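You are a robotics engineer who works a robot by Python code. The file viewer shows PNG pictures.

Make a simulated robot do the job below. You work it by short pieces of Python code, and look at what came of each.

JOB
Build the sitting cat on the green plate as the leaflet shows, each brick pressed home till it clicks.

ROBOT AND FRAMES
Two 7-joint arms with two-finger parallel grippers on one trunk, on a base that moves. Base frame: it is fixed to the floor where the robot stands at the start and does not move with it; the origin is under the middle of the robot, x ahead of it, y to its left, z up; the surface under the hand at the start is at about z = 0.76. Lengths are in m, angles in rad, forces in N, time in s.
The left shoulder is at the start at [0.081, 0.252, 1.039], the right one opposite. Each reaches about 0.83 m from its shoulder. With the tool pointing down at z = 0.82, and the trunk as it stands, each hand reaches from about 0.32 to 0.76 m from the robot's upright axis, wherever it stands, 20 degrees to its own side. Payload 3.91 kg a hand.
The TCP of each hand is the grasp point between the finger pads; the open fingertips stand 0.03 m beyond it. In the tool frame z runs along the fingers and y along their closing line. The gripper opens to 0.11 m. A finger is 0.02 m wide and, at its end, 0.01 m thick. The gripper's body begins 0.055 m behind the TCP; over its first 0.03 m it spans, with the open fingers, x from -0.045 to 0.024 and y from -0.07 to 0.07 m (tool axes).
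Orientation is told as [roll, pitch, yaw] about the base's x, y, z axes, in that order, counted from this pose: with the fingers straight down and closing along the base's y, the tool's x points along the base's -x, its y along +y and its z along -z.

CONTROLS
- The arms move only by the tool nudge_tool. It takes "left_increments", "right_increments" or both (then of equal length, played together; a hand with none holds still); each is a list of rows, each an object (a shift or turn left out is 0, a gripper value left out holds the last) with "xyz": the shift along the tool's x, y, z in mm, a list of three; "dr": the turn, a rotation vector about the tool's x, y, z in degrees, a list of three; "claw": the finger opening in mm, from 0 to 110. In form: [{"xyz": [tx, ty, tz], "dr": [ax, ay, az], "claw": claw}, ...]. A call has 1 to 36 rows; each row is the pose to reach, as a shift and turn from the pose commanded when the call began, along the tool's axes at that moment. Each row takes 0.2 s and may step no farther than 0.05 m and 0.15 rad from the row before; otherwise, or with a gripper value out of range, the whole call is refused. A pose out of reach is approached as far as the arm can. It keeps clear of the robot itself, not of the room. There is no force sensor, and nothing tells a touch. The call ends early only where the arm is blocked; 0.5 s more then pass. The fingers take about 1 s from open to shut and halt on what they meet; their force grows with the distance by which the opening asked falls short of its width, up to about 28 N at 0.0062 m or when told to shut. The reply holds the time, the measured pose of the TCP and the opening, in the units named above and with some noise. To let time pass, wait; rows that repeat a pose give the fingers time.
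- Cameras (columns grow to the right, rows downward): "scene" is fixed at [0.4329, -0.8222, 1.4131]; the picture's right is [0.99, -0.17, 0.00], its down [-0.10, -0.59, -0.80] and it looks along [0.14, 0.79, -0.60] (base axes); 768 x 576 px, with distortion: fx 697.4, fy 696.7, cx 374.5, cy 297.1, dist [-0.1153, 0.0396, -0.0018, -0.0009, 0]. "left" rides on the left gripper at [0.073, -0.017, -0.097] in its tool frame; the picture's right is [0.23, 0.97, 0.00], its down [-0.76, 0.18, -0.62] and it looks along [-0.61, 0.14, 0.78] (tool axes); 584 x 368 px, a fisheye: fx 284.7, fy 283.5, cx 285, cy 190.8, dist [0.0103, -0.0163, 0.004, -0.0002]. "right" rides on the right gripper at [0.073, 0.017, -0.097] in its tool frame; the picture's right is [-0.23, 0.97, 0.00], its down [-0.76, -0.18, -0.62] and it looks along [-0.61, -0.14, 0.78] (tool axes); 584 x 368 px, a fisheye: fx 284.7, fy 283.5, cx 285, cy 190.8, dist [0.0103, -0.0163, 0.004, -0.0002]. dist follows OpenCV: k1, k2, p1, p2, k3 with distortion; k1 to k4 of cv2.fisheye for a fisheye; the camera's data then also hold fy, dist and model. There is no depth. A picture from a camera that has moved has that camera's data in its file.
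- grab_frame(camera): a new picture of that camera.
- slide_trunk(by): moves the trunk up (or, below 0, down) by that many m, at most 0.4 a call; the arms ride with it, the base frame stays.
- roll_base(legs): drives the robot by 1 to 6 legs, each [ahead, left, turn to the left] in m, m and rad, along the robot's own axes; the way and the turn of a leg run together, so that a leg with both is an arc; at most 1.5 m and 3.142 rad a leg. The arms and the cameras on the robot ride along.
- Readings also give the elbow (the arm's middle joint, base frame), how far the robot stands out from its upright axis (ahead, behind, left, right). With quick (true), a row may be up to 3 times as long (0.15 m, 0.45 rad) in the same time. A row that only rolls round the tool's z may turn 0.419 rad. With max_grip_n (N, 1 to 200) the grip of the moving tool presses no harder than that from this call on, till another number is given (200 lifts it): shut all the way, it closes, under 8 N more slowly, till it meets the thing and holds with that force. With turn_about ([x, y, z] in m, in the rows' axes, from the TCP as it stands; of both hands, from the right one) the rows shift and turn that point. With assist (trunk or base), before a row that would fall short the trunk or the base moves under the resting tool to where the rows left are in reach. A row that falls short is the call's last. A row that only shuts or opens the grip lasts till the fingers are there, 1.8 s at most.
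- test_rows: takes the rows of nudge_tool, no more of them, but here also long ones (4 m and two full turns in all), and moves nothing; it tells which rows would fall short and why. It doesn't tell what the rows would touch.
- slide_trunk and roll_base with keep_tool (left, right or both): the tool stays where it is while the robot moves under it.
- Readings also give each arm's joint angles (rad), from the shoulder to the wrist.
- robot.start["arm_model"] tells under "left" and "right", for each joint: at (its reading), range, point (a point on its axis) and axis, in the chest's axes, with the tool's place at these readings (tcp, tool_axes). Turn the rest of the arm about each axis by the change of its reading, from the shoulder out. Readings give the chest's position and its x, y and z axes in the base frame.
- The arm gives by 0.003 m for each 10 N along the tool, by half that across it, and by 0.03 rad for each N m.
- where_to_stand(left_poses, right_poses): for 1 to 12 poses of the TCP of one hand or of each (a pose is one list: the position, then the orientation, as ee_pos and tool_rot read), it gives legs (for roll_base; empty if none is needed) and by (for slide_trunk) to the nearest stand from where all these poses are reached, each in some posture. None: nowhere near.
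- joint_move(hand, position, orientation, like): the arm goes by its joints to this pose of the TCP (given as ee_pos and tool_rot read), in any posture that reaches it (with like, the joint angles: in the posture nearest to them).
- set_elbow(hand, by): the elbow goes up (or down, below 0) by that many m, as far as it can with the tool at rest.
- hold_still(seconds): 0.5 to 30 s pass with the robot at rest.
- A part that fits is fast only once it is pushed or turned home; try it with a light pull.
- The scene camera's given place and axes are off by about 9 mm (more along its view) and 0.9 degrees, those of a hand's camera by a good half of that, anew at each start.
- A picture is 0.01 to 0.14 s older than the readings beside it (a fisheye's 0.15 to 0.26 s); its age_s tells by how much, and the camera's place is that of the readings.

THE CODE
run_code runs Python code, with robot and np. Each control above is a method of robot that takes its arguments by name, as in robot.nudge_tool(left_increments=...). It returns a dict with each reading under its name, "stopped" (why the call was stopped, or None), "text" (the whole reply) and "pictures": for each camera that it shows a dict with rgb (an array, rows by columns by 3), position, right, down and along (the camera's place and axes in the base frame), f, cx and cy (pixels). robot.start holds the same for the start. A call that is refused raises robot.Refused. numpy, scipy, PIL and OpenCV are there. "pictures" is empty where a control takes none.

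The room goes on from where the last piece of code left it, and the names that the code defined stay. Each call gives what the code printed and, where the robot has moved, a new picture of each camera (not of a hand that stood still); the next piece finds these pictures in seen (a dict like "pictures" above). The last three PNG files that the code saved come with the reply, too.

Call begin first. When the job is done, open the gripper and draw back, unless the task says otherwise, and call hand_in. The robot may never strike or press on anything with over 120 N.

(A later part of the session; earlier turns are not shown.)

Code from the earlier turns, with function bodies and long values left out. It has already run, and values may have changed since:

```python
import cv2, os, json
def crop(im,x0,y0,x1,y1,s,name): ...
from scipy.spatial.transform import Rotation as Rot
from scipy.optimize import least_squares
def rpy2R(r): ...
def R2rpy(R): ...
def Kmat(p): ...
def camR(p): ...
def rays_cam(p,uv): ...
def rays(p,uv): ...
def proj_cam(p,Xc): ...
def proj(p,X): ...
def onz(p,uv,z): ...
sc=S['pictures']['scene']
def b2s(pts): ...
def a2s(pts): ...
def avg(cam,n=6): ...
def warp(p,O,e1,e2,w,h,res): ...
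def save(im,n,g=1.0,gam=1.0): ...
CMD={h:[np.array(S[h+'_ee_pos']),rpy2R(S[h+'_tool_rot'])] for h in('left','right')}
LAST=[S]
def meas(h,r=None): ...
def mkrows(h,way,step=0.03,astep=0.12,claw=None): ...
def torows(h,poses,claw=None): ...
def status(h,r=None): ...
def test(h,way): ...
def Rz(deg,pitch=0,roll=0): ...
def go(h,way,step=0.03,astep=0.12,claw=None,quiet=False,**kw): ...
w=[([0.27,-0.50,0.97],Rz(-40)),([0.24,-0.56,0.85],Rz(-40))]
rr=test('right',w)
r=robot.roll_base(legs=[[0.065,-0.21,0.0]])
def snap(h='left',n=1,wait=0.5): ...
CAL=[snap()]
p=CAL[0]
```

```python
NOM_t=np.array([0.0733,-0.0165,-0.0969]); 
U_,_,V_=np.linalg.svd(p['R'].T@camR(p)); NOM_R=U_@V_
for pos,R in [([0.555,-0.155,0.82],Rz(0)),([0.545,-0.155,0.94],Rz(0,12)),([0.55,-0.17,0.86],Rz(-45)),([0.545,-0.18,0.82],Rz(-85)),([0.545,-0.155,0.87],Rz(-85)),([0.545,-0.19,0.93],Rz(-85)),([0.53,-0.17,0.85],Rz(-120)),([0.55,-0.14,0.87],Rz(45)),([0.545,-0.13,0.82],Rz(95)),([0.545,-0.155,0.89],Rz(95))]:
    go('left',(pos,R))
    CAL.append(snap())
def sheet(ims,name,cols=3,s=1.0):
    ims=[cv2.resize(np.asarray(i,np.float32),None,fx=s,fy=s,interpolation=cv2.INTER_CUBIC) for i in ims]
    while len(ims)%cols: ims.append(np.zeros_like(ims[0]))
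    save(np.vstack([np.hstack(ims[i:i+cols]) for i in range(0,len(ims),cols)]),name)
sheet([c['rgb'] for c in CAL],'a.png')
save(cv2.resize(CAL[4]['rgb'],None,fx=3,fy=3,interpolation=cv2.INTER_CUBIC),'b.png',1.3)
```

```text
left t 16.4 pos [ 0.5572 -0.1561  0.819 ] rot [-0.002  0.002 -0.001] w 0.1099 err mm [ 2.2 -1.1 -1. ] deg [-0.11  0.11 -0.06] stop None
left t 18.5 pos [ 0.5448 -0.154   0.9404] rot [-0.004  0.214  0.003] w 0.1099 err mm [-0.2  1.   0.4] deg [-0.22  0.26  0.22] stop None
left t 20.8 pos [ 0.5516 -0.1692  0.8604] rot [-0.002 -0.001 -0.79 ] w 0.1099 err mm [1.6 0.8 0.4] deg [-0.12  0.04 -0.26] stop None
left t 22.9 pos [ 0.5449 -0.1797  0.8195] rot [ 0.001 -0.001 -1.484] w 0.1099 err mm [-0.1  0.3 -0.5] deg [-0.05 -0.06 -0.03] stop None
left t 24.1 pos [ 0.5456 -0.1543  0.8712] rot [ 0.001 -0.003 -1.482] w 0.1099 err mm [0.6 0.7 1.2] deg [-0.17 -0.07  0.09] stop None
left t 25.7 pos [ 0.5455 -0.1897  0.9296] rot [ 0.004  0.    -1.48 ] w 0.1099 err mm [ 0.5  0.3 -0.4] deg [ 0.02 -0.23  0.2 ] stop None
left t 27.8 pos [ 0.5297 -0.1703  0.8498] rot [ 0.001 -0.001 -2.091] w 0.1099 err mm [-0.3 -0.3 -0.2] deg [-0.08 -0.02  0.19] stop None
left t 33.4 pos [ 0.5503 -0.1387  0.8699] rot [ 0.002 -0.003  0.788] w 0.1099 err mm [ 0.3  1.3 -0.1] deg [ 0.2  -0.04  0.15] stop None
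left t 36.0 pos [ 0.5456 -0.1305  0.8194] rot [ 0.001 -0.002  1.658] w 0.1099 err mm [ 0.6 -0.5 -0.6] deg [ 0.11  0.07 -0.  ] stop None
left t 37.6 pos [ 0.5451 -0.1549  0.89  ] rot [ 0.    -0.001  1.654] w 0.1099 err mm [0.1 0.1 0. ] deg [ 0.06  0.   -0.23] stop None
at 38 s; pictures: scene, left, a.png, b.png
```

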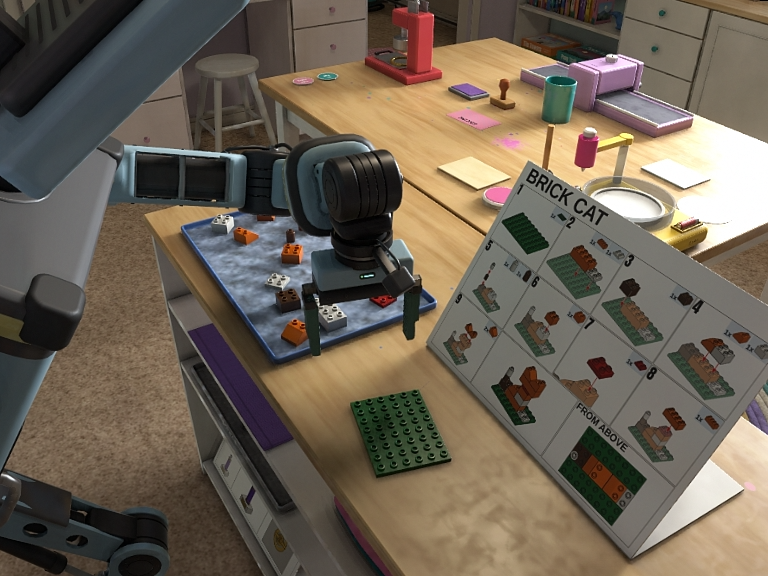

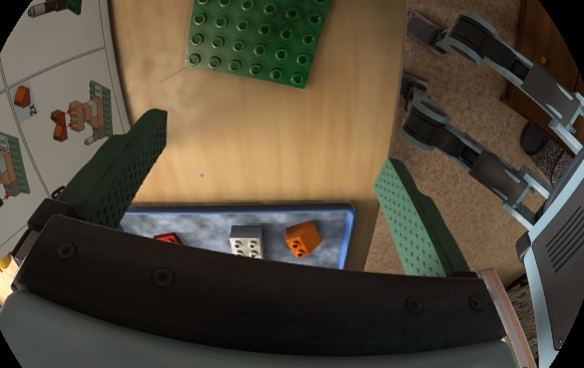

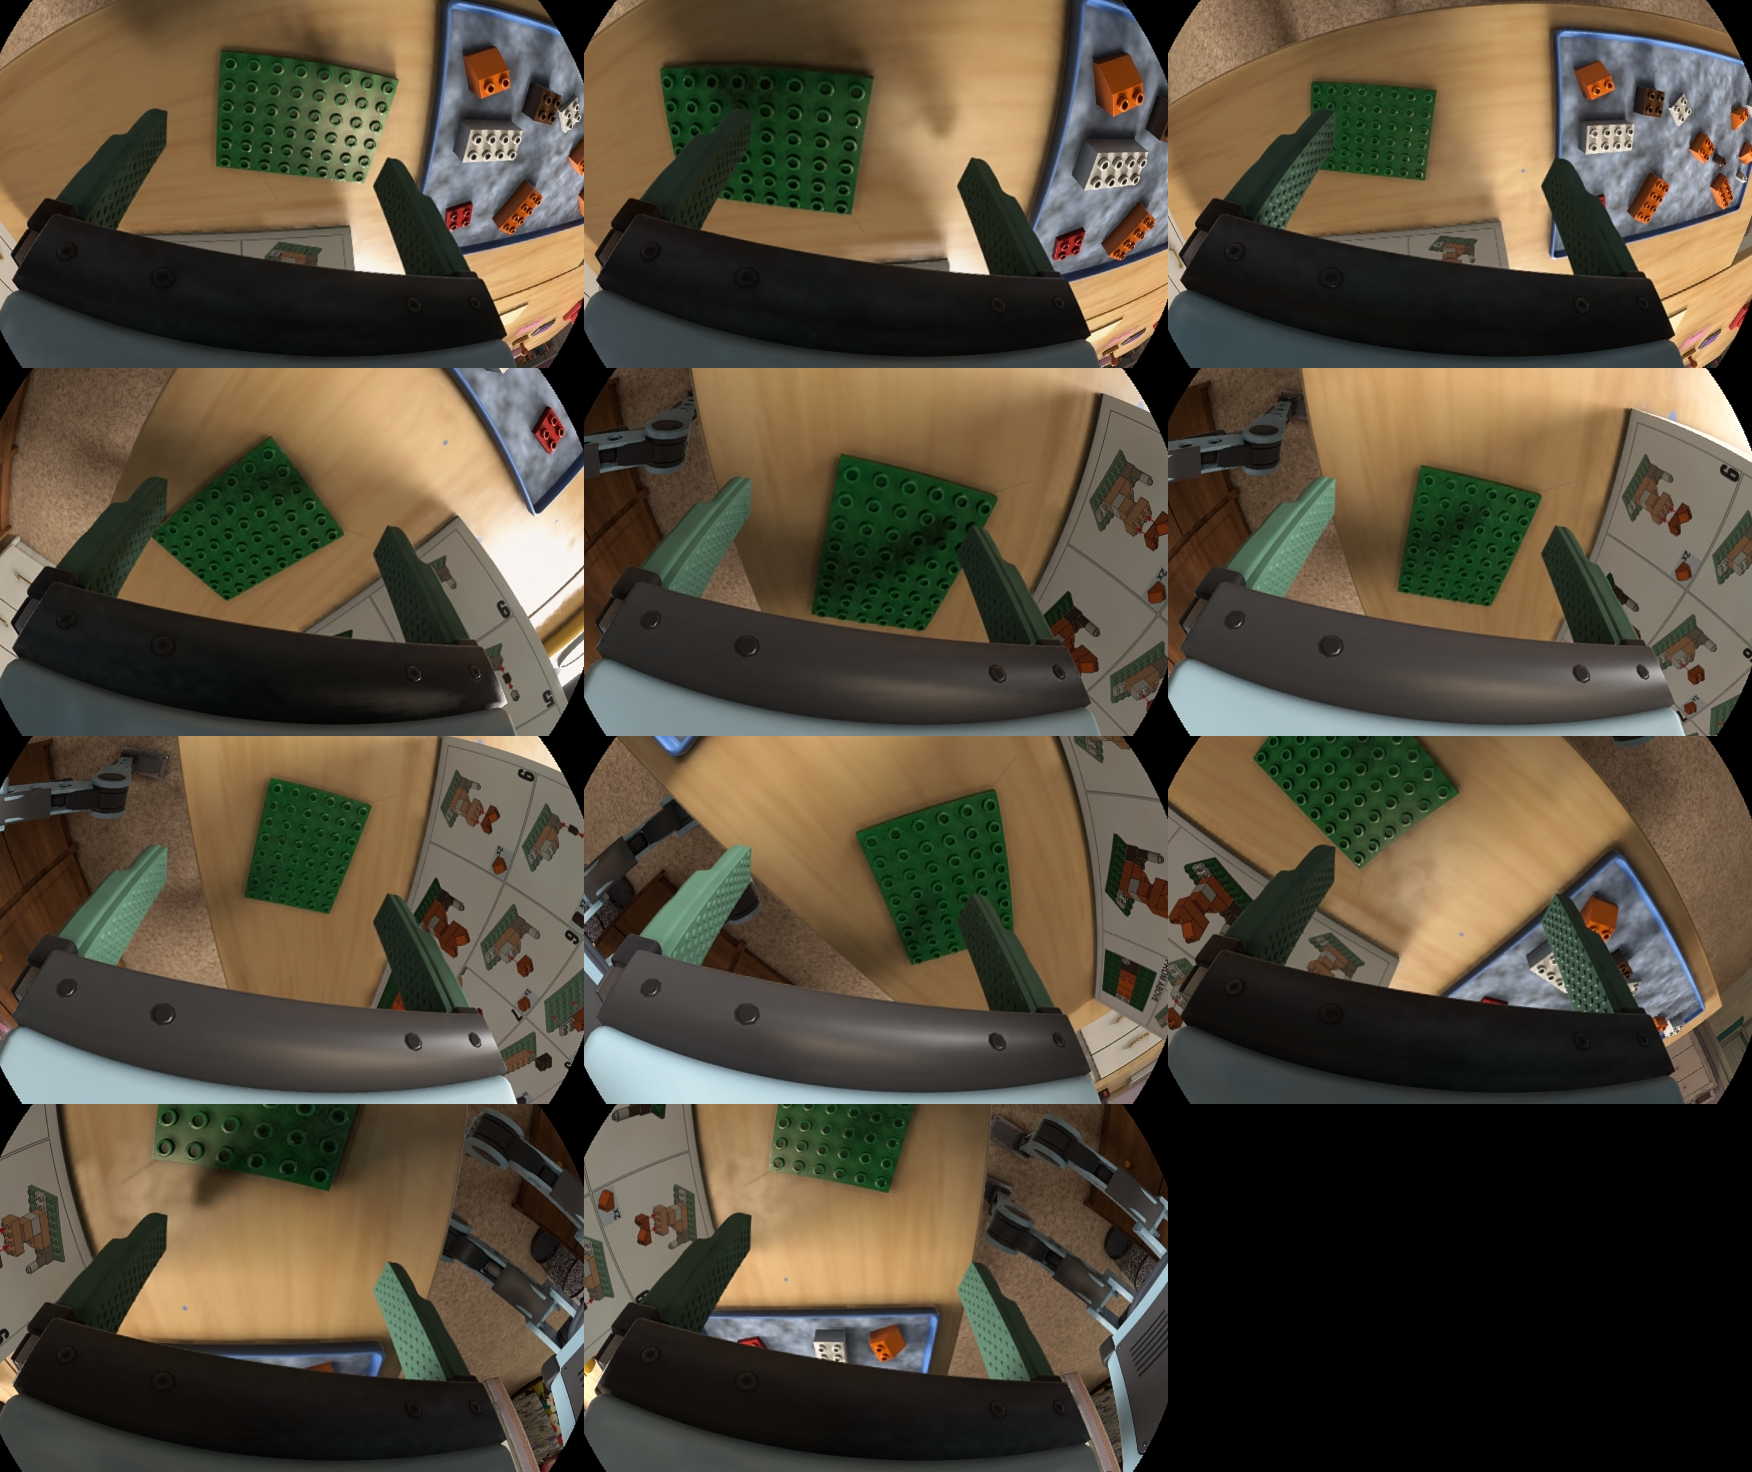

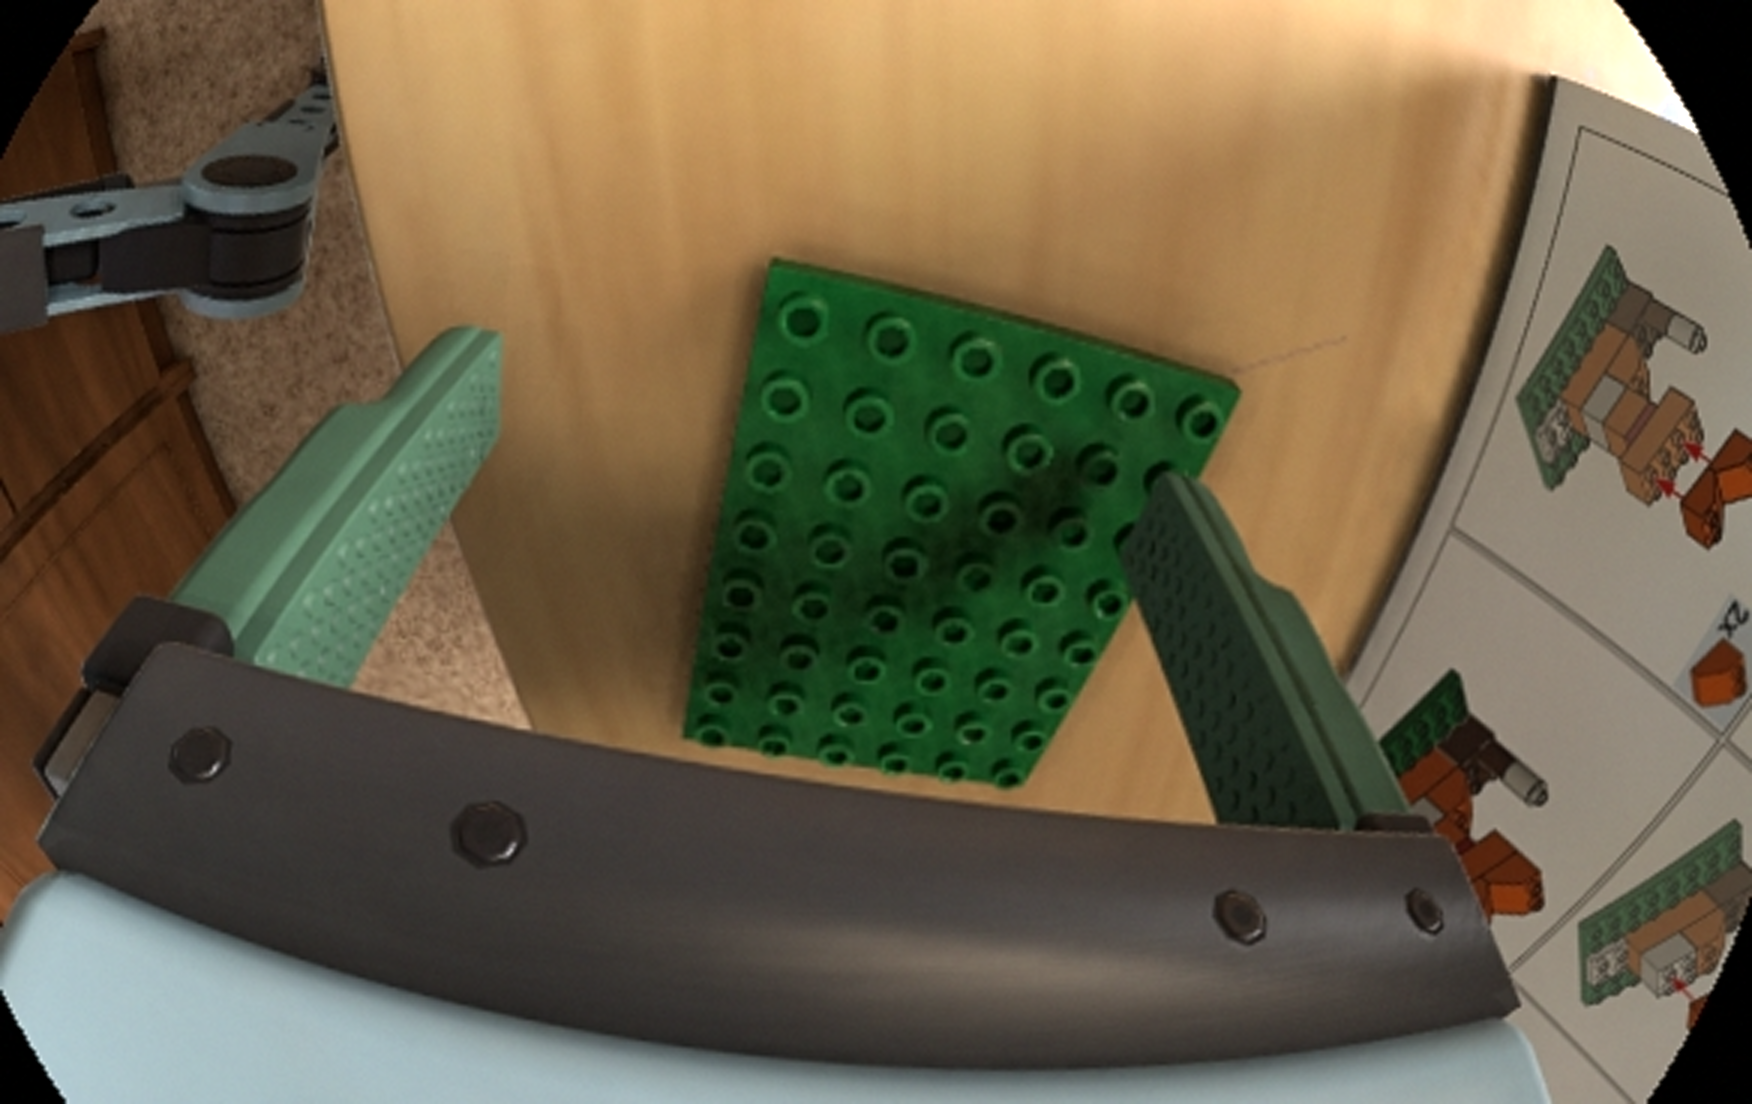

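```python
def tri(obs):
    A=np.zeros((3,3));b=np.zeros(3)
    for p,uv in obs:
        d=rays(p,[uv])[0];M=np.eye(3)-np.outer(d,d);A+=M;b+=M@p['position']
    X=np.linalg.solve(A,b)
    return X,[np.round(proj(p,X)[0]-uv,1) for p,uv in obs]
c=CAL
print(tri([(c[0],(398,79)),(sc,b2s([437,910]))]))
print(tri([(c[0],(221,50)),(sc,b2s([550,1225]))]))
print('new, near-left corner',tri([(c[1],(873-584,75)),(c[2],(1436-1168,89)),(c[3],(271,437-368)),(c[4],(772/3,262/3)),(c[10],(305,88))]))
print(onz(c[0],[(398,79),(221,50),(216,165),(364,182)],0.765))
print(onz(c[1],[(289,75),(77,66),(268,214)],0.765))
print(onz(c[4],np.array([(772,262),(1240,392),(1020,785),(683,737)])/3,0.765))
sn=robot.grab_frame(camera='scene')['pictures']['scene']
print(onz(sn,[(351,402),(418,389),(452,459),(379,475)],0.765))
```

```text
(array([ 0.5014, -0.0677,  0.7392]), [array([ 1.5, -8.8]), array([ 5.1, -1.9])])
(array([ 0.5124, -0.2104,  0.7544]), [array([ 0.7, -7.7]), array([ 4.4, -1.5])])
new, near-left corner (array([ 0.5258, -0.1634,  0.7536]), [array([-6.4, -0.4]), array([ 5., -0.]), array([1.8, 0.4]), array([5.5, 1.9]), array([ 5.3, -0.8])])
[[ 0.5051 -0.078   0.765 ]
 [ 0.5161 -0.2081  0.765 ]
 [ 0.6146 -0.2003  0.765 ]
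 [ 0.6026 -0.0686  0.765 ]]
[[ 0.5222 -0.1606  0.765 ]
 [ 0.5331 -0.293   0.765 ]
 [ 0.6242 -0.1515  0.765 ]]
[[ 0.5223 -0.1594  0.765 ]
 [ 0.621  -0.1527  0.765 ]
 [ 0.6316 -0.286   0.765 ]
 [ 0.5326 -0.2948  0.765 ]]
[[ 0.5129 -0.1827  0.765 ]
 [ 0.6039 -0.174   0.765 ]
 [ 0.6178 -0.2984  0.765 ]
 [ 0.5277 -0.3069  0.765 ]]
at 38 s; pictures: none, as the robot has not moved
```

```python
for yaw in(-85,0,95):
    print(yaw); test('left',[([0.56,-0.2,0.93],Rz((95+yaw)/2)),([0.58,-0.29,0.97],Rz(yaw)),([0.58,-0.29,0.79],Rz(yaw))])
ex=np.array([1.,0,0]);ey=np.array([0,1.,0]);ez=np.array([0,0,1.])
ims=[warp(c[i],np.array([0.65,-0.14,0.768]),-ey,-ex,0.17,0.145,0.0002) for i in(1,4,5,3)]
sheet([i*1.5 for i in ims],'a.png',2)
```

```text
-85
left hand would fall short: row 2, 3 (row 2: the arm would meet the robot's body; short by 0.059 m and 2.793 rad; another posture of the arm reaches the last pose; with assist the robot looks for a place from which the rows are in reach)
0
every row is in reach
95
every row is in reach
at 38 s; pictures: scene, a.png
```

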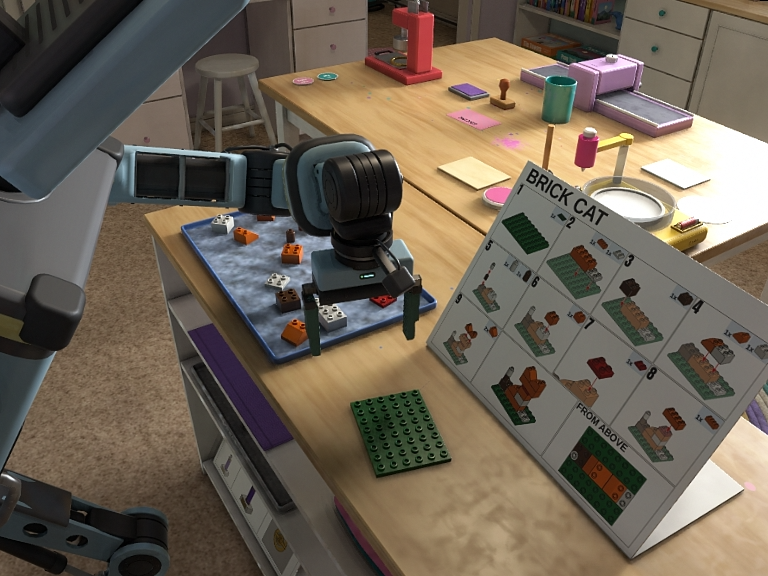

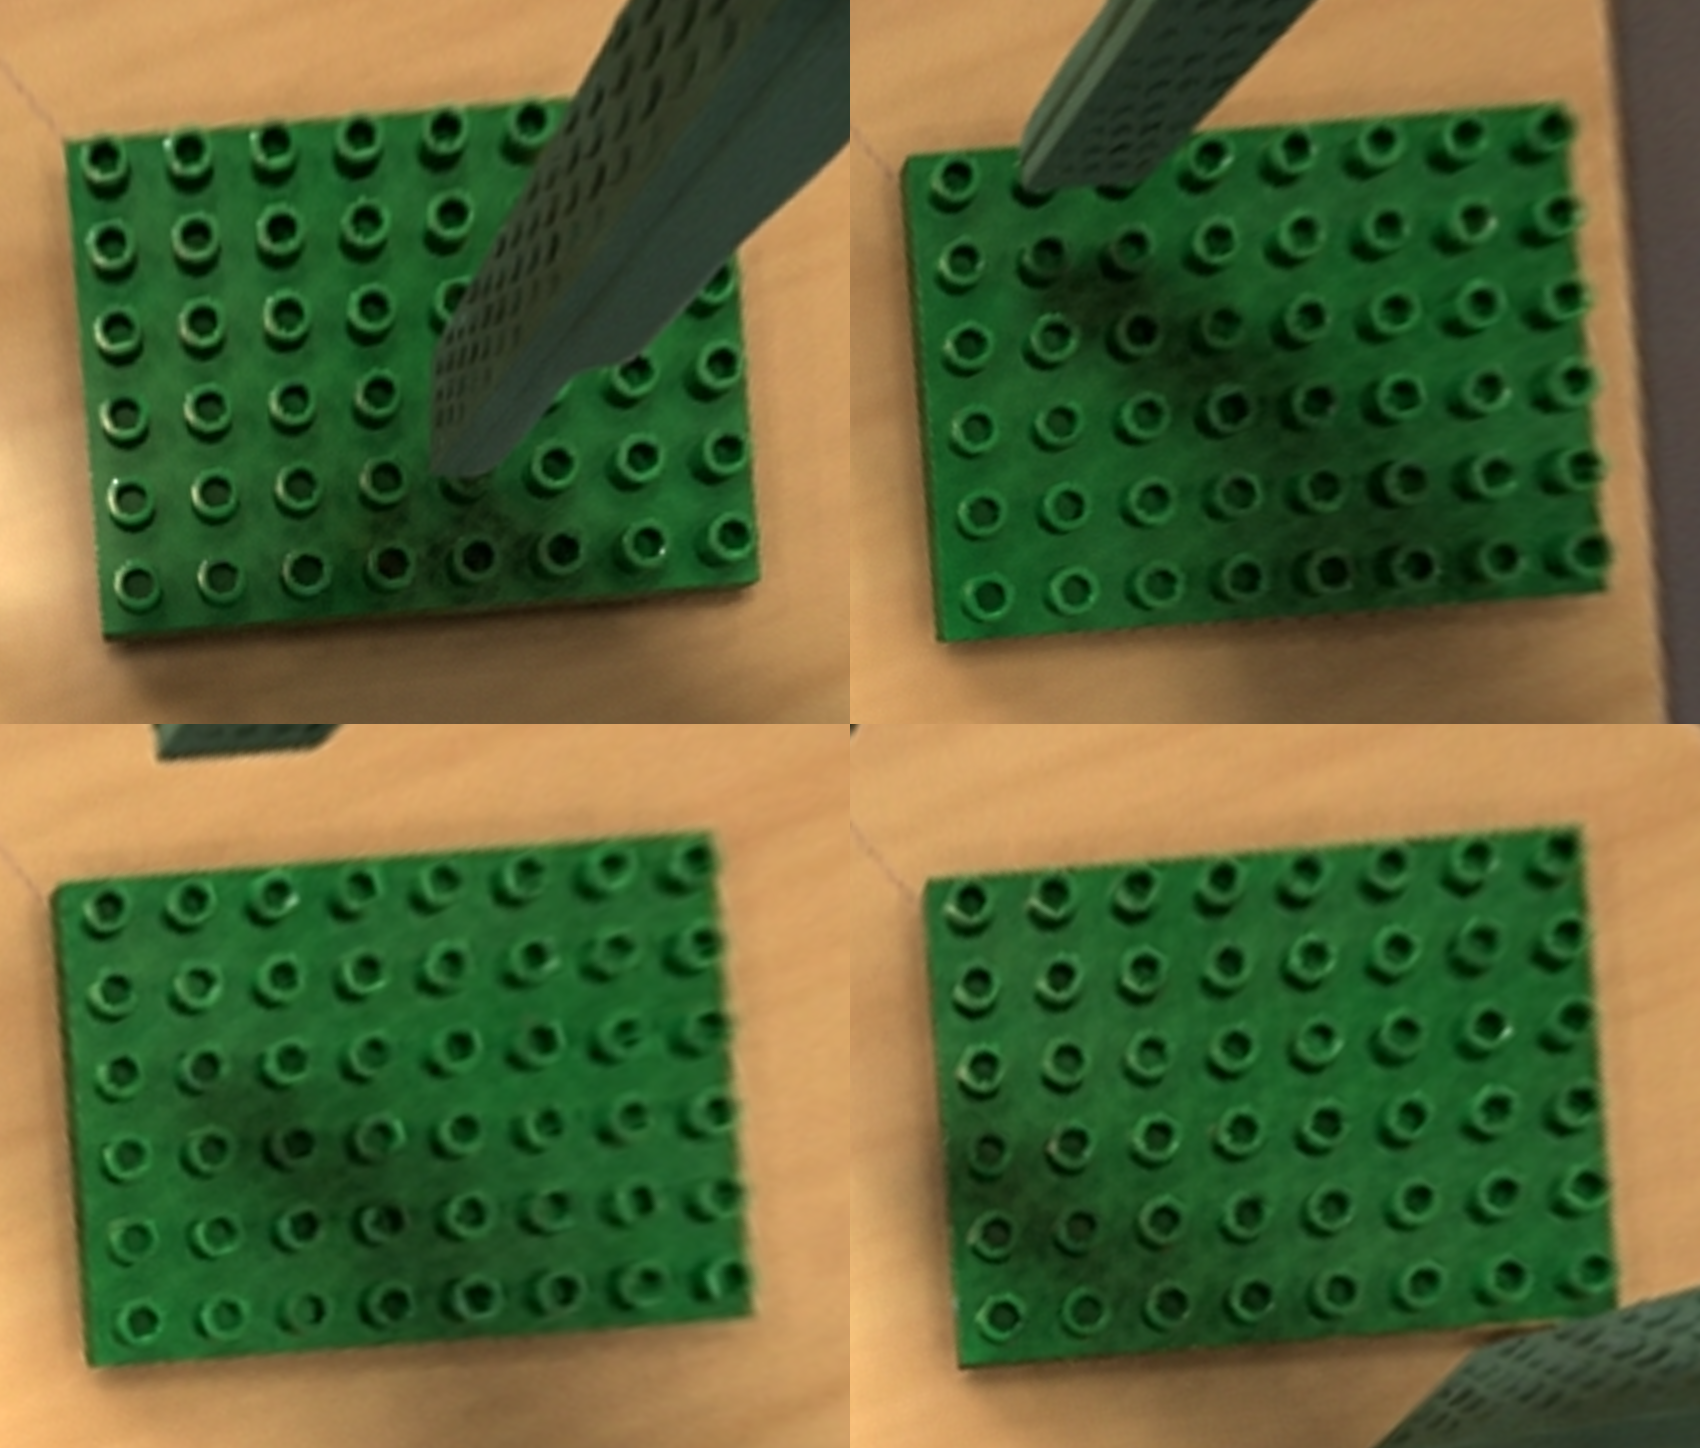

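```python
for pos,R in [([0.575,-0.21,0.87],Rz(95)),([0.575,-0.21,0.825],Rz(95)),([0.58,-0.21,0.85],Rz(50)),([0.58,-0.225,0.83],Rz(5)),([0.58,-0.225,0.87],Rz(5,18)),([0.565,-0.225,0.86],Rz(5,-14)),([0.58,-0.24,0.85],Rz(-50)),([0.578,-0.235,0.83],Rz(-85))]:
    go('left',(pos,R))
    CAL.append(snap())
HE={'t':NOM_t.copy(),'R':NOM_R.copy(),'f':284.7,'fy':283.5,'cx':285.0,'cy':190.8}
def fix(p,he=None):
    he=he or HE
    q=dict(p); 
    Rt=camR(p)@NOM_R.T; U_,_,V_=np.linalg.svd(Rt); Rt=U_@V_
    Pt=p['position']-Rt@NOM_t
    q['P'],q['R']=Pt,Rt
    q['position']=Pt+Rt@he['t']; M=Rt@he['R']; q['right'],q['down'],q['along']=M.T
    for k in('f','fy','cx','cy'): q[k]=he[k]
    q['raw']=p
    return q
for p in CAL[::3]:
    q=fix(p); print((q['P']-p['P'])*1000,np.degrees(Rot.from_matrix(q['R']@p['R'].T).as_rotvec()))
```

```text
left t 39.1 pos [ 0.5747 -0.2115  0.8704] rot [ 0.    -0.002  1.654] w 0.1099 err mm [-0.3 -1.5  0.4] deg [ 0.11  0.01 -0.23] stop None
left t 40.4 pos [ 0.5759 -0.2092  0.8262] rot [ 0.    -0.002  1.656] w 0.1099 err mm [0.9 0.8 1.2] deg [ 0.11  0.01 -0.12] stop None
left t 42.6 pos [ 0.5794 -0.2101  0.8508] rot [-0.002 -0.005  0.871] w 0.1099 err mm [-0.6 -0.1  0.8] deg [ 0.15 -0.27 -0.1 ] stop None
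left t 45.0 pos [ 0.5805 -0.2246  0.8295] rot [ 0.001 -0.001  0.09 ] w 0.1099 err mm [ 0.5  0.4 -0.5] deg [ 0.06 -0.05  0.16] stop None
left t 46.5 pos [ 0.5791 -0.2266  0.8703] rot [-0.002  0.316  0.09 ] w 0.1099 err mm [-0.9 -1.6  0.3] deg [-0.12  0.1   0.19] stop None
left t 48.3 pos [ 0.5655 -0.2253  0.8594] rot [-0.005 -0.248  0.091] w 0.1099 err mm [ 0.5 -0.3 -0.6] deg [-0.26 -0.23  0.14] stop None
left t 51.0 pos [ 0.5813 -0.2407  0.8498] rot [ 0.004  0.003 -0.875] w 0.1099 err mm [ 1.3 -0.7 -0.2] deg [ 0.28 -0.07 -0.13] stop None
left t 53.2 pos [ 0.5778 -0.2352  0.8295] rot [ 0.001  0.    -1.487] w 0.1099 err mm [-0.2 -0.2 -0.5] deg [ 0.   -0.06 -0.2 ] stop None
[ 0.0486 -0.0138 -0.0328] [ 0.  0. -0.]
[-0.6718 -0.1873 -0.107 ] [ 0.0201  0.0544 -0.108 ]
[-2.3698 -0.568  -1.0647] [ 0.0467 -0.1072 -0.118 ]
[ 0.5123  1.1835 -1.5539] [ 0.0818 -0.0087 -0.3123]
[ 1.6967 -1.0832 -1.9974] [-0.0171 -0.058  -0.3135]
[ 2.1037  1.2543 -2.1763] [-0.065  -0.1247 -0.1457]
[-1.3712 -0.4182 -0.3202] [ 0.1026  0.038  -0.2027]
at 54 s; pictures: scene, left
```

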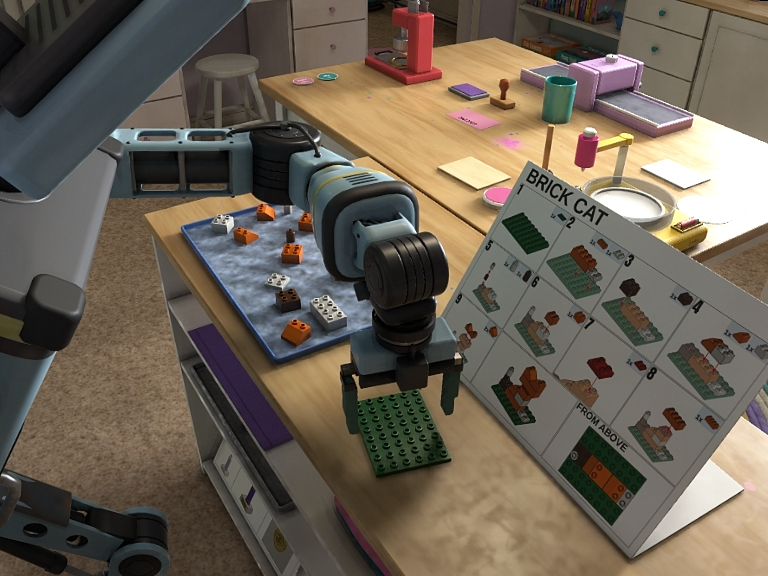

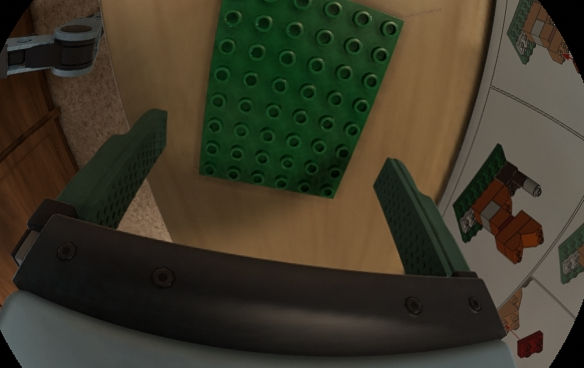

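```python
from scipy import ndimage as ndi
# gripper mask (open)
mk=np.zeros((368,584),np.uint8)
cv2.fillPoly(mk,[np.array([(0,230),(40,195),(60,185),(105,130),(150,104),(172,106),(172,150),(122,228),(260,258),(402,268),(368,188),(384,152),(402,155),(440,195),(478,268),(584,268),(584,368),(0,368)])],1)
MASK_OPEN=mk
def ringkern(res,r1=0.0027,r2=0.0032,r3=0.0045):
    n=int(0.0055/res); y,x=np.mgrid[-n:n+1,-n:n+1]*res; r=np.hypot(x,y)
    a=((r>r1-0.0014)&(r<r1)).astype(np.float32); b=((r>r2)&(r<r3)).astype(np.float32)
    return cv2.GaussianBlur(b/b.sum()-a/a.sum(),(0,0),0.7)
def peak(S_,cx,cy,rad):
    x0,y0=int(round(cx-rad)),int(round(cy-rad)); x0=max(x0,1);y0=max(y0,1)
    W=S_[y0:min(y0+2*rad+1,S_.shape[0]-1),x0:min(x0+2*rad+1,S_.shape[1]-1)]
    j,i=np.unravel_index(np.argmax(W),W.shape); X,Y=x0+i,y0+j
    dx=(S_[Y,X+1]-S_[Y,X-1])/(2*(2*S_[Y,X]-S_[Y,X+1]-S_[Y,X-1])+1e-12); dy=(S_[Y+1,X]-S_[Y-1,X])/(2*(2*S_[Y,X]-S_[Y+1,X]-S_[Y-1,X])+1e-12)
    return X+np.clip(dx,-1,1),Y+np.clip(dy,-1,1),S_[Y,X]
def plateaxes(th): # u toward -y, v toward +x
    return np.array([np.sin(th),-np.cos(th),0]),np.array([np.cos(th),np.sin(th),0])
IJ=np.array([(i,j) for i in range(8) for j in range(6)])
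def studpts(pl,pitch):
    eu,ev=plateaxes(pl[3]); return np.array(pl[:3])+np.outer(IJ[:,0]-3.5,eu)*pitch+np.outer(IJ[:,1]-2.5,ev)*pitch
def det_studs(q,X,rad=0.002,mask=MASK_OPEN,res=0.0002,glob=0.0):
    z=X[:,2].mean(); lo=X.min(0)-0.02; hi=X.max(0)+0.02; O=np.array([lo[0],lo[1],z])
    im=warp(q,O,ex,ey,hi[0]-lo[0],hi[1]-lo[1],res)
    g=np.log(np.clip(im.sum(2),0,None)+30); S_=cv2.filter2D(g,-1,ringkern(res))
    uv=proj(q,X); md=cv2.dilate(mask,np.ones((13,13))) if mask is not None else np.zeros(q['rgb'].shape[:2],np.uint8)
    H,W=md.shape
    ok=(uv[:,0]>10)&(uv[:,0]<W-10)&(uv[:,1]>10)&(uv[:,1]<H-10)
    ok[ok]=md[uv[ok,1].astype(int),uv[ok,0].astype(int)]==0
    g0=(X[:,:2]-O[:2])/res; sh=np.zeros(2)
    if glob:
        n=int(glob/res); T=np.zeros((2*n+1,2*n+1))
        Sd=np.clip(ndi.maximum_filter(S_,7),0,0.4)
        for x,y in np.round(g0[ok]).astype(int): T+=Sd[y-n:y+n+1,x-n:x+n+1]
        j,i=np.unravel_index(np.argmax(T),T.shape); sh=np.array([i-n,j-n])
    out=[]
    for k in np.where(ok)[0]:
        x,y,s=peak(S_,*(g0[k]+sh),int(rad/res))
        out.append((k,*proj(q,O+np.array([x*res,y*res,0]))[0],s))
    return np.array(out)
PL=np.array([0.576,-0.224,0.772,np.radians(4.3)]); PITCH=0.0163
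def bundle(views,obs,he,pl,pitch,intr=False,fixpitch=False):
    def unpack(x):
        h=dict(he); h['t']=he['t']+x[:3]*1e-3; h['R']=he['R']@Rot.from_rotvec(x[3:6]*1e-2).as_matrix()
        if intr: h['f']=he['f']+x[11];h['fy']=he['fy']+x[11];h['cx']=he['cx']+x[12];h['cy']=he['cy']+x[13]
        return h,pl+x[6:10]*[1e-3,1e-3,1e-3,1e-2],pitch+(0 if fixpitch else x[10]*1e-4)
    def f(x,split=False):
        h,p_,pi=unpack(x); X=studpts(p_,pi); r=[]
        for v,o in zip(views,obs):
            r.append(proj(fix(v,h),X[o[:,0].astype(int)])-o[:,1:3])
        return r if split else np.concatenate([np.concatenate(r).ravel(),x*1e-3])
    s=least_squares(f,np.zeros(14),loss='soft_l1',f_scale=0.4)
    return unpack(s.x)+(f(s.x,True),)
views=CAL[1:]
for it in range(3):
    obs=[det_studs(fix(v),studpts(PL,PITCH),rad=0.003 if it==0 else 0.0015,glob=0.007 if it<2 else 0) for v in views]
    obs=[o[o[:,3]>0.12] for o in obs]
    HE,PL,PITCH,res=bundle(views,obs,HE,PL,PITCH)
    print(HE['t'],np.degrees(Rot.from_matrix(NOM_R.T@HE['R']).as_rotvec()),PL,PITCH)
for r_ in res: print(len(r_),r_.mean(0).round(2),r_.std(0).round(2))
```

```text
[ 0.0698 -0.016  -0.0883] [0.035  1.1407 0.3117] [ 0.5796 -0.2209  0.7663  0.0816] 0.016145606706018504
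[ 0.0679 -0.013  -0.0884] [ 0.4097  0.8263 -0.386 ] [ 0.5807 -0.2205  0.7672  0.09  ] 0.01600174170574598
[ 0.0678 -0.0127 -0.0882] [ 0.4086  0.7933 -0.4321] [ 0.5807 -0.2204  0.7673  0.0908] 0.01597057854632976
5 [ 2.1 -0.9] [0.2  0.18]
34 [ 0.62 -0.07] [0.08 0.14]
46 [-0.83 -0.02] [0.26 0.2 ]
42 [ 0.29 -0.1 ] [0.22 0.22]
48 [-0.34  0.09] [0.22 0.21]
48 [1.04 0.57] [0.16 0.18]
36 [-1.35 -0.39] [0.19 0.14]
32 [-0.56 -0.04] [0.25 0.13]
13 [-0.6  -0.23] [0.28 0.25]
20 [-0.56  1.36] [0.17 0.15]
44 [-0.31 -0.54] [0.19 0.24]
45 [0.94 3.04] [0.4  0.36]
45 [-0.15 -0.18] [0.3  0.37]
48 [-0.1  -1.16] [0.31 0.27]
48 [-1.28 -0.07] [0.37 0.22]
48 [1.05 0.14] [0.09 0.22]
45 [ 0.92 -0.25] [0.21 0.32]
44 [0.19 0.59] [0.27 0.13]
at 54 s; pictures: none, as the robot has not moved
```

```python
def fixA(p,he=None):
    he=he or HE
    q=dict(p); Pt,Rt=p['P'],p['R']
    q['position']=Pt+Rt@he['t']; M=Rt@he['R']; q['right'],q['down'],q['along']=M.T
    for k in('f','fy','cx','cy'): q[k]=he[k]
    return q
fixB=fix
fix=fixA
HEa,PLa,PITCHa,res=bundle(views,obs,HE,PL,PITCH)
print(HEa['t'],np.degrees(Rot.from_matrix(NOM_R.T@HEa['R']).as_rotvec()),PLa,PITCHa)
for r_,v in zip(res,views): print(len(r_),r_.mean(0).round(2),r_.std(0).round(2),(v['R'].T@(v['position']-v['P'])*1000).round(1),np.degrees(Rot.from_matrix(v['R'].T@camR(v)@NOM_R.T).as_rotvec()).round(2),round(v['age_s'],2))
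for i in range(3):
    r=robot.hold_still(seconds=0.5); g=robot.grab_frame(camera='left')['pictures']['left']; print(r['left_ee_pos'],r['left_tool_rot'],g['position'],g['along'],r['left_joint angles'],r['chest position'])
```

```text
[ 0.0672 -0.0138 -0.0931] [ 0.5782  0.7113 -0.3002] [ 0.581  -0.2209  0.7712  0.0891] 0.016109894180308813
5 [ 4.83 -1.29] [0.51 0.12] [ 74.2 -16.3 -97. ] [-0.04  0.   -0.17] 0.23
34 [ 0.76 -1.08] [0.22 0.25] [ 73.6 -17.6 -96. ] [-0.14 -0.09  0.33] 0.22
46 [-0.09 -0.45] [0.14 0.24] [ 73.6 -16.9 -96.9] [0.02 0.05 0.11] 0.23
42 [1.03 0.52] [0.19 0.28] [ 73.2 -17.4 -97.1] [-0.1  -0.09  0.12] 0.21
48 [-0.25 -0.07] [0.2  0.19] [ 72.9 -18.1 -95.7] [-0.14 -0.03  0.08] 0.23
48 [0.11 0.54] [0.19 0.21] [ 72.9 -19.  -95.9] [-0.11  0.04  0.12] 0.22
36 [-0.36 -0.96] [0.09 0.22] [ 73.7 -16.6 -96.2] [ 0.05 -0.07  0.17] 0.23
32 [-0.58 -1.44] [0.21 0.15] [ 73.6 -17.8 -95.8] [0.02 0.06 0.1 ] 0.21
13 [0.56 0.81] [0.59 0.2 ] [ 72.4 -16.7 -95.2] [ 0.02 -0.08  0.31] 0.23
20 [-0.39 -0.86] [0.19 0.16] [ 74.4 -17.5 -95.9] [0.06 0.02 0.15] 0.22
44 [-0.43  0.63] [0.16 0.19] [ 71.3 -17.  -95.7] [ 0.06 -0.01  0.06] 0.22
45 [ 0.78 -1.98] [0.42 0.3 ] [ 74.6 -17.6 -94.9] [0.06 0.02 0.31] 0.23
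45 [-0.59  0.13] [0.33 0.37] [ 72.1 -17.5 -96.3] [-0.06  0.04  0.1 ] 0.22
48 [-0.1  -0.13] [0.3  0.27] [ 72.4 -16.5 -96.9] [ 0.1  -0.02  0.17] 0.22
48 [0.45 1.17] [0.25 0.26] [ 70.8 -15.2 -95.4] [ 0.03 -0.12  0.16] 0.23
48 [0.8  0.71] [0.2  0.34] [ 73.9 -17.2 -97.2] [-0.04 -0.05  0.1 ] 0.22
45 [-0.73 -1.05] [0.15 0.3 ] [ 73.7 -17.9 -95.5] [ 0.11 -0.09  0.21] 0.23
44 [-0.01  0.81] [0.16 0.16] [ 72.9 -17.6 -96.7] [0.03 0.1  0.2 ] 0.23
[0.5782, -0.235, 0.8293] [0.003, -0.001, -1.486] [ 0.5542 -0.1638  0.9259] [ 0.1941 -0.5923 -0.782 ] [2.058, 0.129, -1.531, 1.466, 1.475, -1.588, -0.152] [0.1287, -0.2111, 1.0569]
[0.5782, -0.2351, 0.8293] [0.003, -0.001, -1.486] [ 0.5542 -0.1638  0.9259] [ 0.1941 -0.5923 -0.782 ] [2.058, 0.129, -1.531, 1.466, 1.475, -1.588, -0.152] [0.1287, -0.2111, 1.0569]
[0.5782, -0.2351, 0.8293] [0.003, -0.001, -1.486] [ 0.5542 -0.1638  0.926 ] [ 0.1941 -0.5923 -0.782 ] [2.058, 0.129, -1.531, 1.466, 1.475, -1.588, -0.152] [0.1287, -0.2111, 1.0569]
at 55 s; pictures: scene
```

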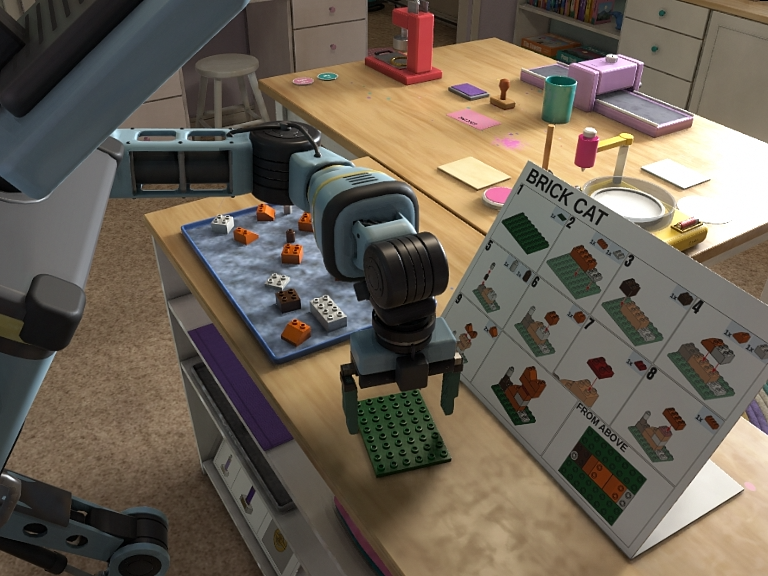

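```python
WB=0.5
def toolpose(p):
    Rt=camR(p)@NOM_R.T; U_,_,V_=np.linalg.svd(Rt); Rt=U_@V_
    Pt=p['position']-Rt@NOM_t
    R=p['R']@Rot.from_rotvec(WB*Rot.from_matrix(p['R'].T@Rt).as_rotvec()).as_matrix()
    return p['P']+(Pt-p['P'])*WB,R
def fix(p,he=None):
    he=he or HE
    q=dict(p); Pt,Rt=toolpose(p)
    q['Pt'],q['Rt']=Pt,Rt
    q['position']=Pt+Rt@he['t']; M=Rt@he['R']; q['right'],q['down'],q['along']=M.T
    for k in('f','fy','cx','cy'): q[k]=he[k]
    return q
vs=views[1:]; 
for WB in(0.25,0.75,0.5):
    obs=[det_studs(fix(v),studpts(PL,PITCH),rad=0.0015,glob=0.005) for v in vs]; obs=[o[o[:,3]>0.12] for o in obs]
    HE,PL,PITCH,res=bundle(vs,obs,HE,PL,PITCH)
    print(WB,HE['t'],np.degrees(Rot.from_matrix(NOM_R.T@HE['R']).as_rotvec()),PL,PITCH,np.concatenate(res).std(0))
for r_ in res: print(len(r_),r_.mean(0).round(2),r_.std(0).round(2))
h2,pl2,pi2,res2=bundle(vs,obs,HE,PL,PITCH,intr=True); print(h2,pl2,pi2,np.concatenate(res2).std(0))
h2,pl2,pi2,res2=bundle(vs,obs,HE,PL,0.016,fixpitch=True); print(h2,pl2,pi2,np.concatenate(res2).std(0))
```

```text
0.25 [ 0.0675 -0.0137 -0.0922] [ 0.5027  0.7439 -0.2523] [ 0.5809 -0.2208  0.7706  0.0887] 0.016079879089086823 [0.5645 0.6358]
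0.75 [ 0.0676 -0.0131 -0.0899] [ 0.5016  0.7731 -0.3015] [ 0.5808 -0.2206  0.7685  0.089 ] 0.016020515464466267 [0.6659 0.6827]
0.5 [ 0.0674 -0.0134 -0.0914] [ 0.5583  0.7559 -0.2405] [ 0.5809 -0.2208  0.7697  0.0883] 0.016053838595262777 [0.5871 0.5399]
34 [ 0.71 -0.47] [0.13 0.15]
46 [-0.35 -0.16] [0.15 0.17]
42 [0.88 0.1 ] [0.17 0.18]
48 [-0.15  0.03] [0.21 0.17]
48 [0.55 0.65] [0.17 0.17]
36 [-0.75 -0.82] [0.14 0.15]
32 [-0.62 -0.62] [0.22 0.14]
13 [-0.04  0.15] [0.4  0.12]
20 [-0.57  0.27] [0.16 0.14]
44 [-0.31 -0.08] [0.15 0.19]
45 [0.97 0.43] [0.43 0.25]
45 [-0.37 -0.17] [0.32 0.34]
48 [-0.12 -0.82] [0.31 0.29]
48 [-0.38  0.31] [0.28 0.22]
48 [0.78 0.49] [0.1  0.27]
45 [-0.   -0.65] [0.16 0.3 ]
44 [0.15 0.74] [0.23 0.13]
{'t': array([ 0.0671, -0.013 , -0.0913]), 'R': array([[ 0.2523, -0.7561, -0.6038],
       [ 0.9673,  0.1808,  0.1779],
       [-0.0253, -0.6289,  0.777 ]]), 'f': np.float64(284.119177696542), 'fy': np.float64(282.919177696542), 'cx': np.float64(291.32447846873), 'cy': np.float64(195.58864285137122)} [ 0.5808 -0.2208  0.7698  0.089 ] 0.016038980748226295 [0.5777 0.5295]
{'t': array([ 0.0672, -0.0133, -0.0911]), 'R': array([[ 0.2406, -0.7657, -0.5964],
       [ 0.9706,  0.1848,  0.1542],
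       [-0.0078, -0.616 ,  0.7877]]), 'f': 284.7, 'fy': 283.5, 'cx': 285.0, 'cy': 190.8} [ 0.5808 -0.2207  0.7698  0.0883] 0.016 [0.5953 0.5449]
at 55 s; pictures: none, as the robot has not moved
```

```python
HE,PL,PITCH=h2,pl2,0.016
def claw(w,h='left',n=1,**kw):
    r=robot.nudge_tool(**{h+'_increments':[{'claw':float(w)}]*n},**kw); LAST[0]=r
    return r[h+'_grip_width']
go('left',([0.56,-0.08,0.83],Rz(-85)))
FG=[]
for w in(70,32,16,0):
    print(claw(w)); FG.append(snap(n=2)); print(FG[-1]['w'])
    if w==32: scg=avg('scene',3)
def tool2px(X,he=None):
    he=he or HE
    pp=dict(model='fisheye',dist=CAL[0]['dist'],**{k:he[k] for k in('f','fy','cx','cy')})
    return proj_cam(pp,(np.asarray(X,float).reshape(-1,3)-he['t'])@he['R'])
def zoom(im,x0,y0,x1,y1,s,g=1.0,gam=1.0):
    c=cv2.resize(np.asarray(im,np.float32)[y0:y1,x0:x1],None,fx=s,fy=s,interpolation=cv2.INTER_CUBIC)
    return np.ascontiguousarray((255*np.clip(c*g/255,0,1)**gam).astype(np.uint8))
def dots(z,uv,x0,y0,s,col=(255,0,0),r=2):
    for u,v in uv: cv2.circle(z,(int(round((u-x0+.5)*s-.5)),int(round((v-y0+.5)*s-.5))),r,col,-1)
ims=[]
for p in FG:
    z=zoom(p['rgb'],190,90,370,230,5,1.3,0.7); w=p['w']/2
    dots(z,tool2px([(x,s*w,zz) for x in(-.01,.01) for s in(-1,1) for zz in(0.03,0.02,0.01,0)]),190,90,5)
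    ims.append(z)
sheet(ims,'a.png',2)
save(zoom(scg['rgb'],300,260,440,400,7,1.3,0.7),'b.png')
```

```text
left t 56.9 pos [ 0.5602 -0.0816  0.8301] rot [ 0.005 -0.001 -1.486] w 0.1099 err mm [ 0.2 -1.6  0.1] deg [-0.03 -0.29 -0.14] stop None
0.0701
0.0701
0.0321
0.0321
0.0159
0.0159
0.0
0.0
at 62 s; pictures: scene, left, a.png, b.png
```

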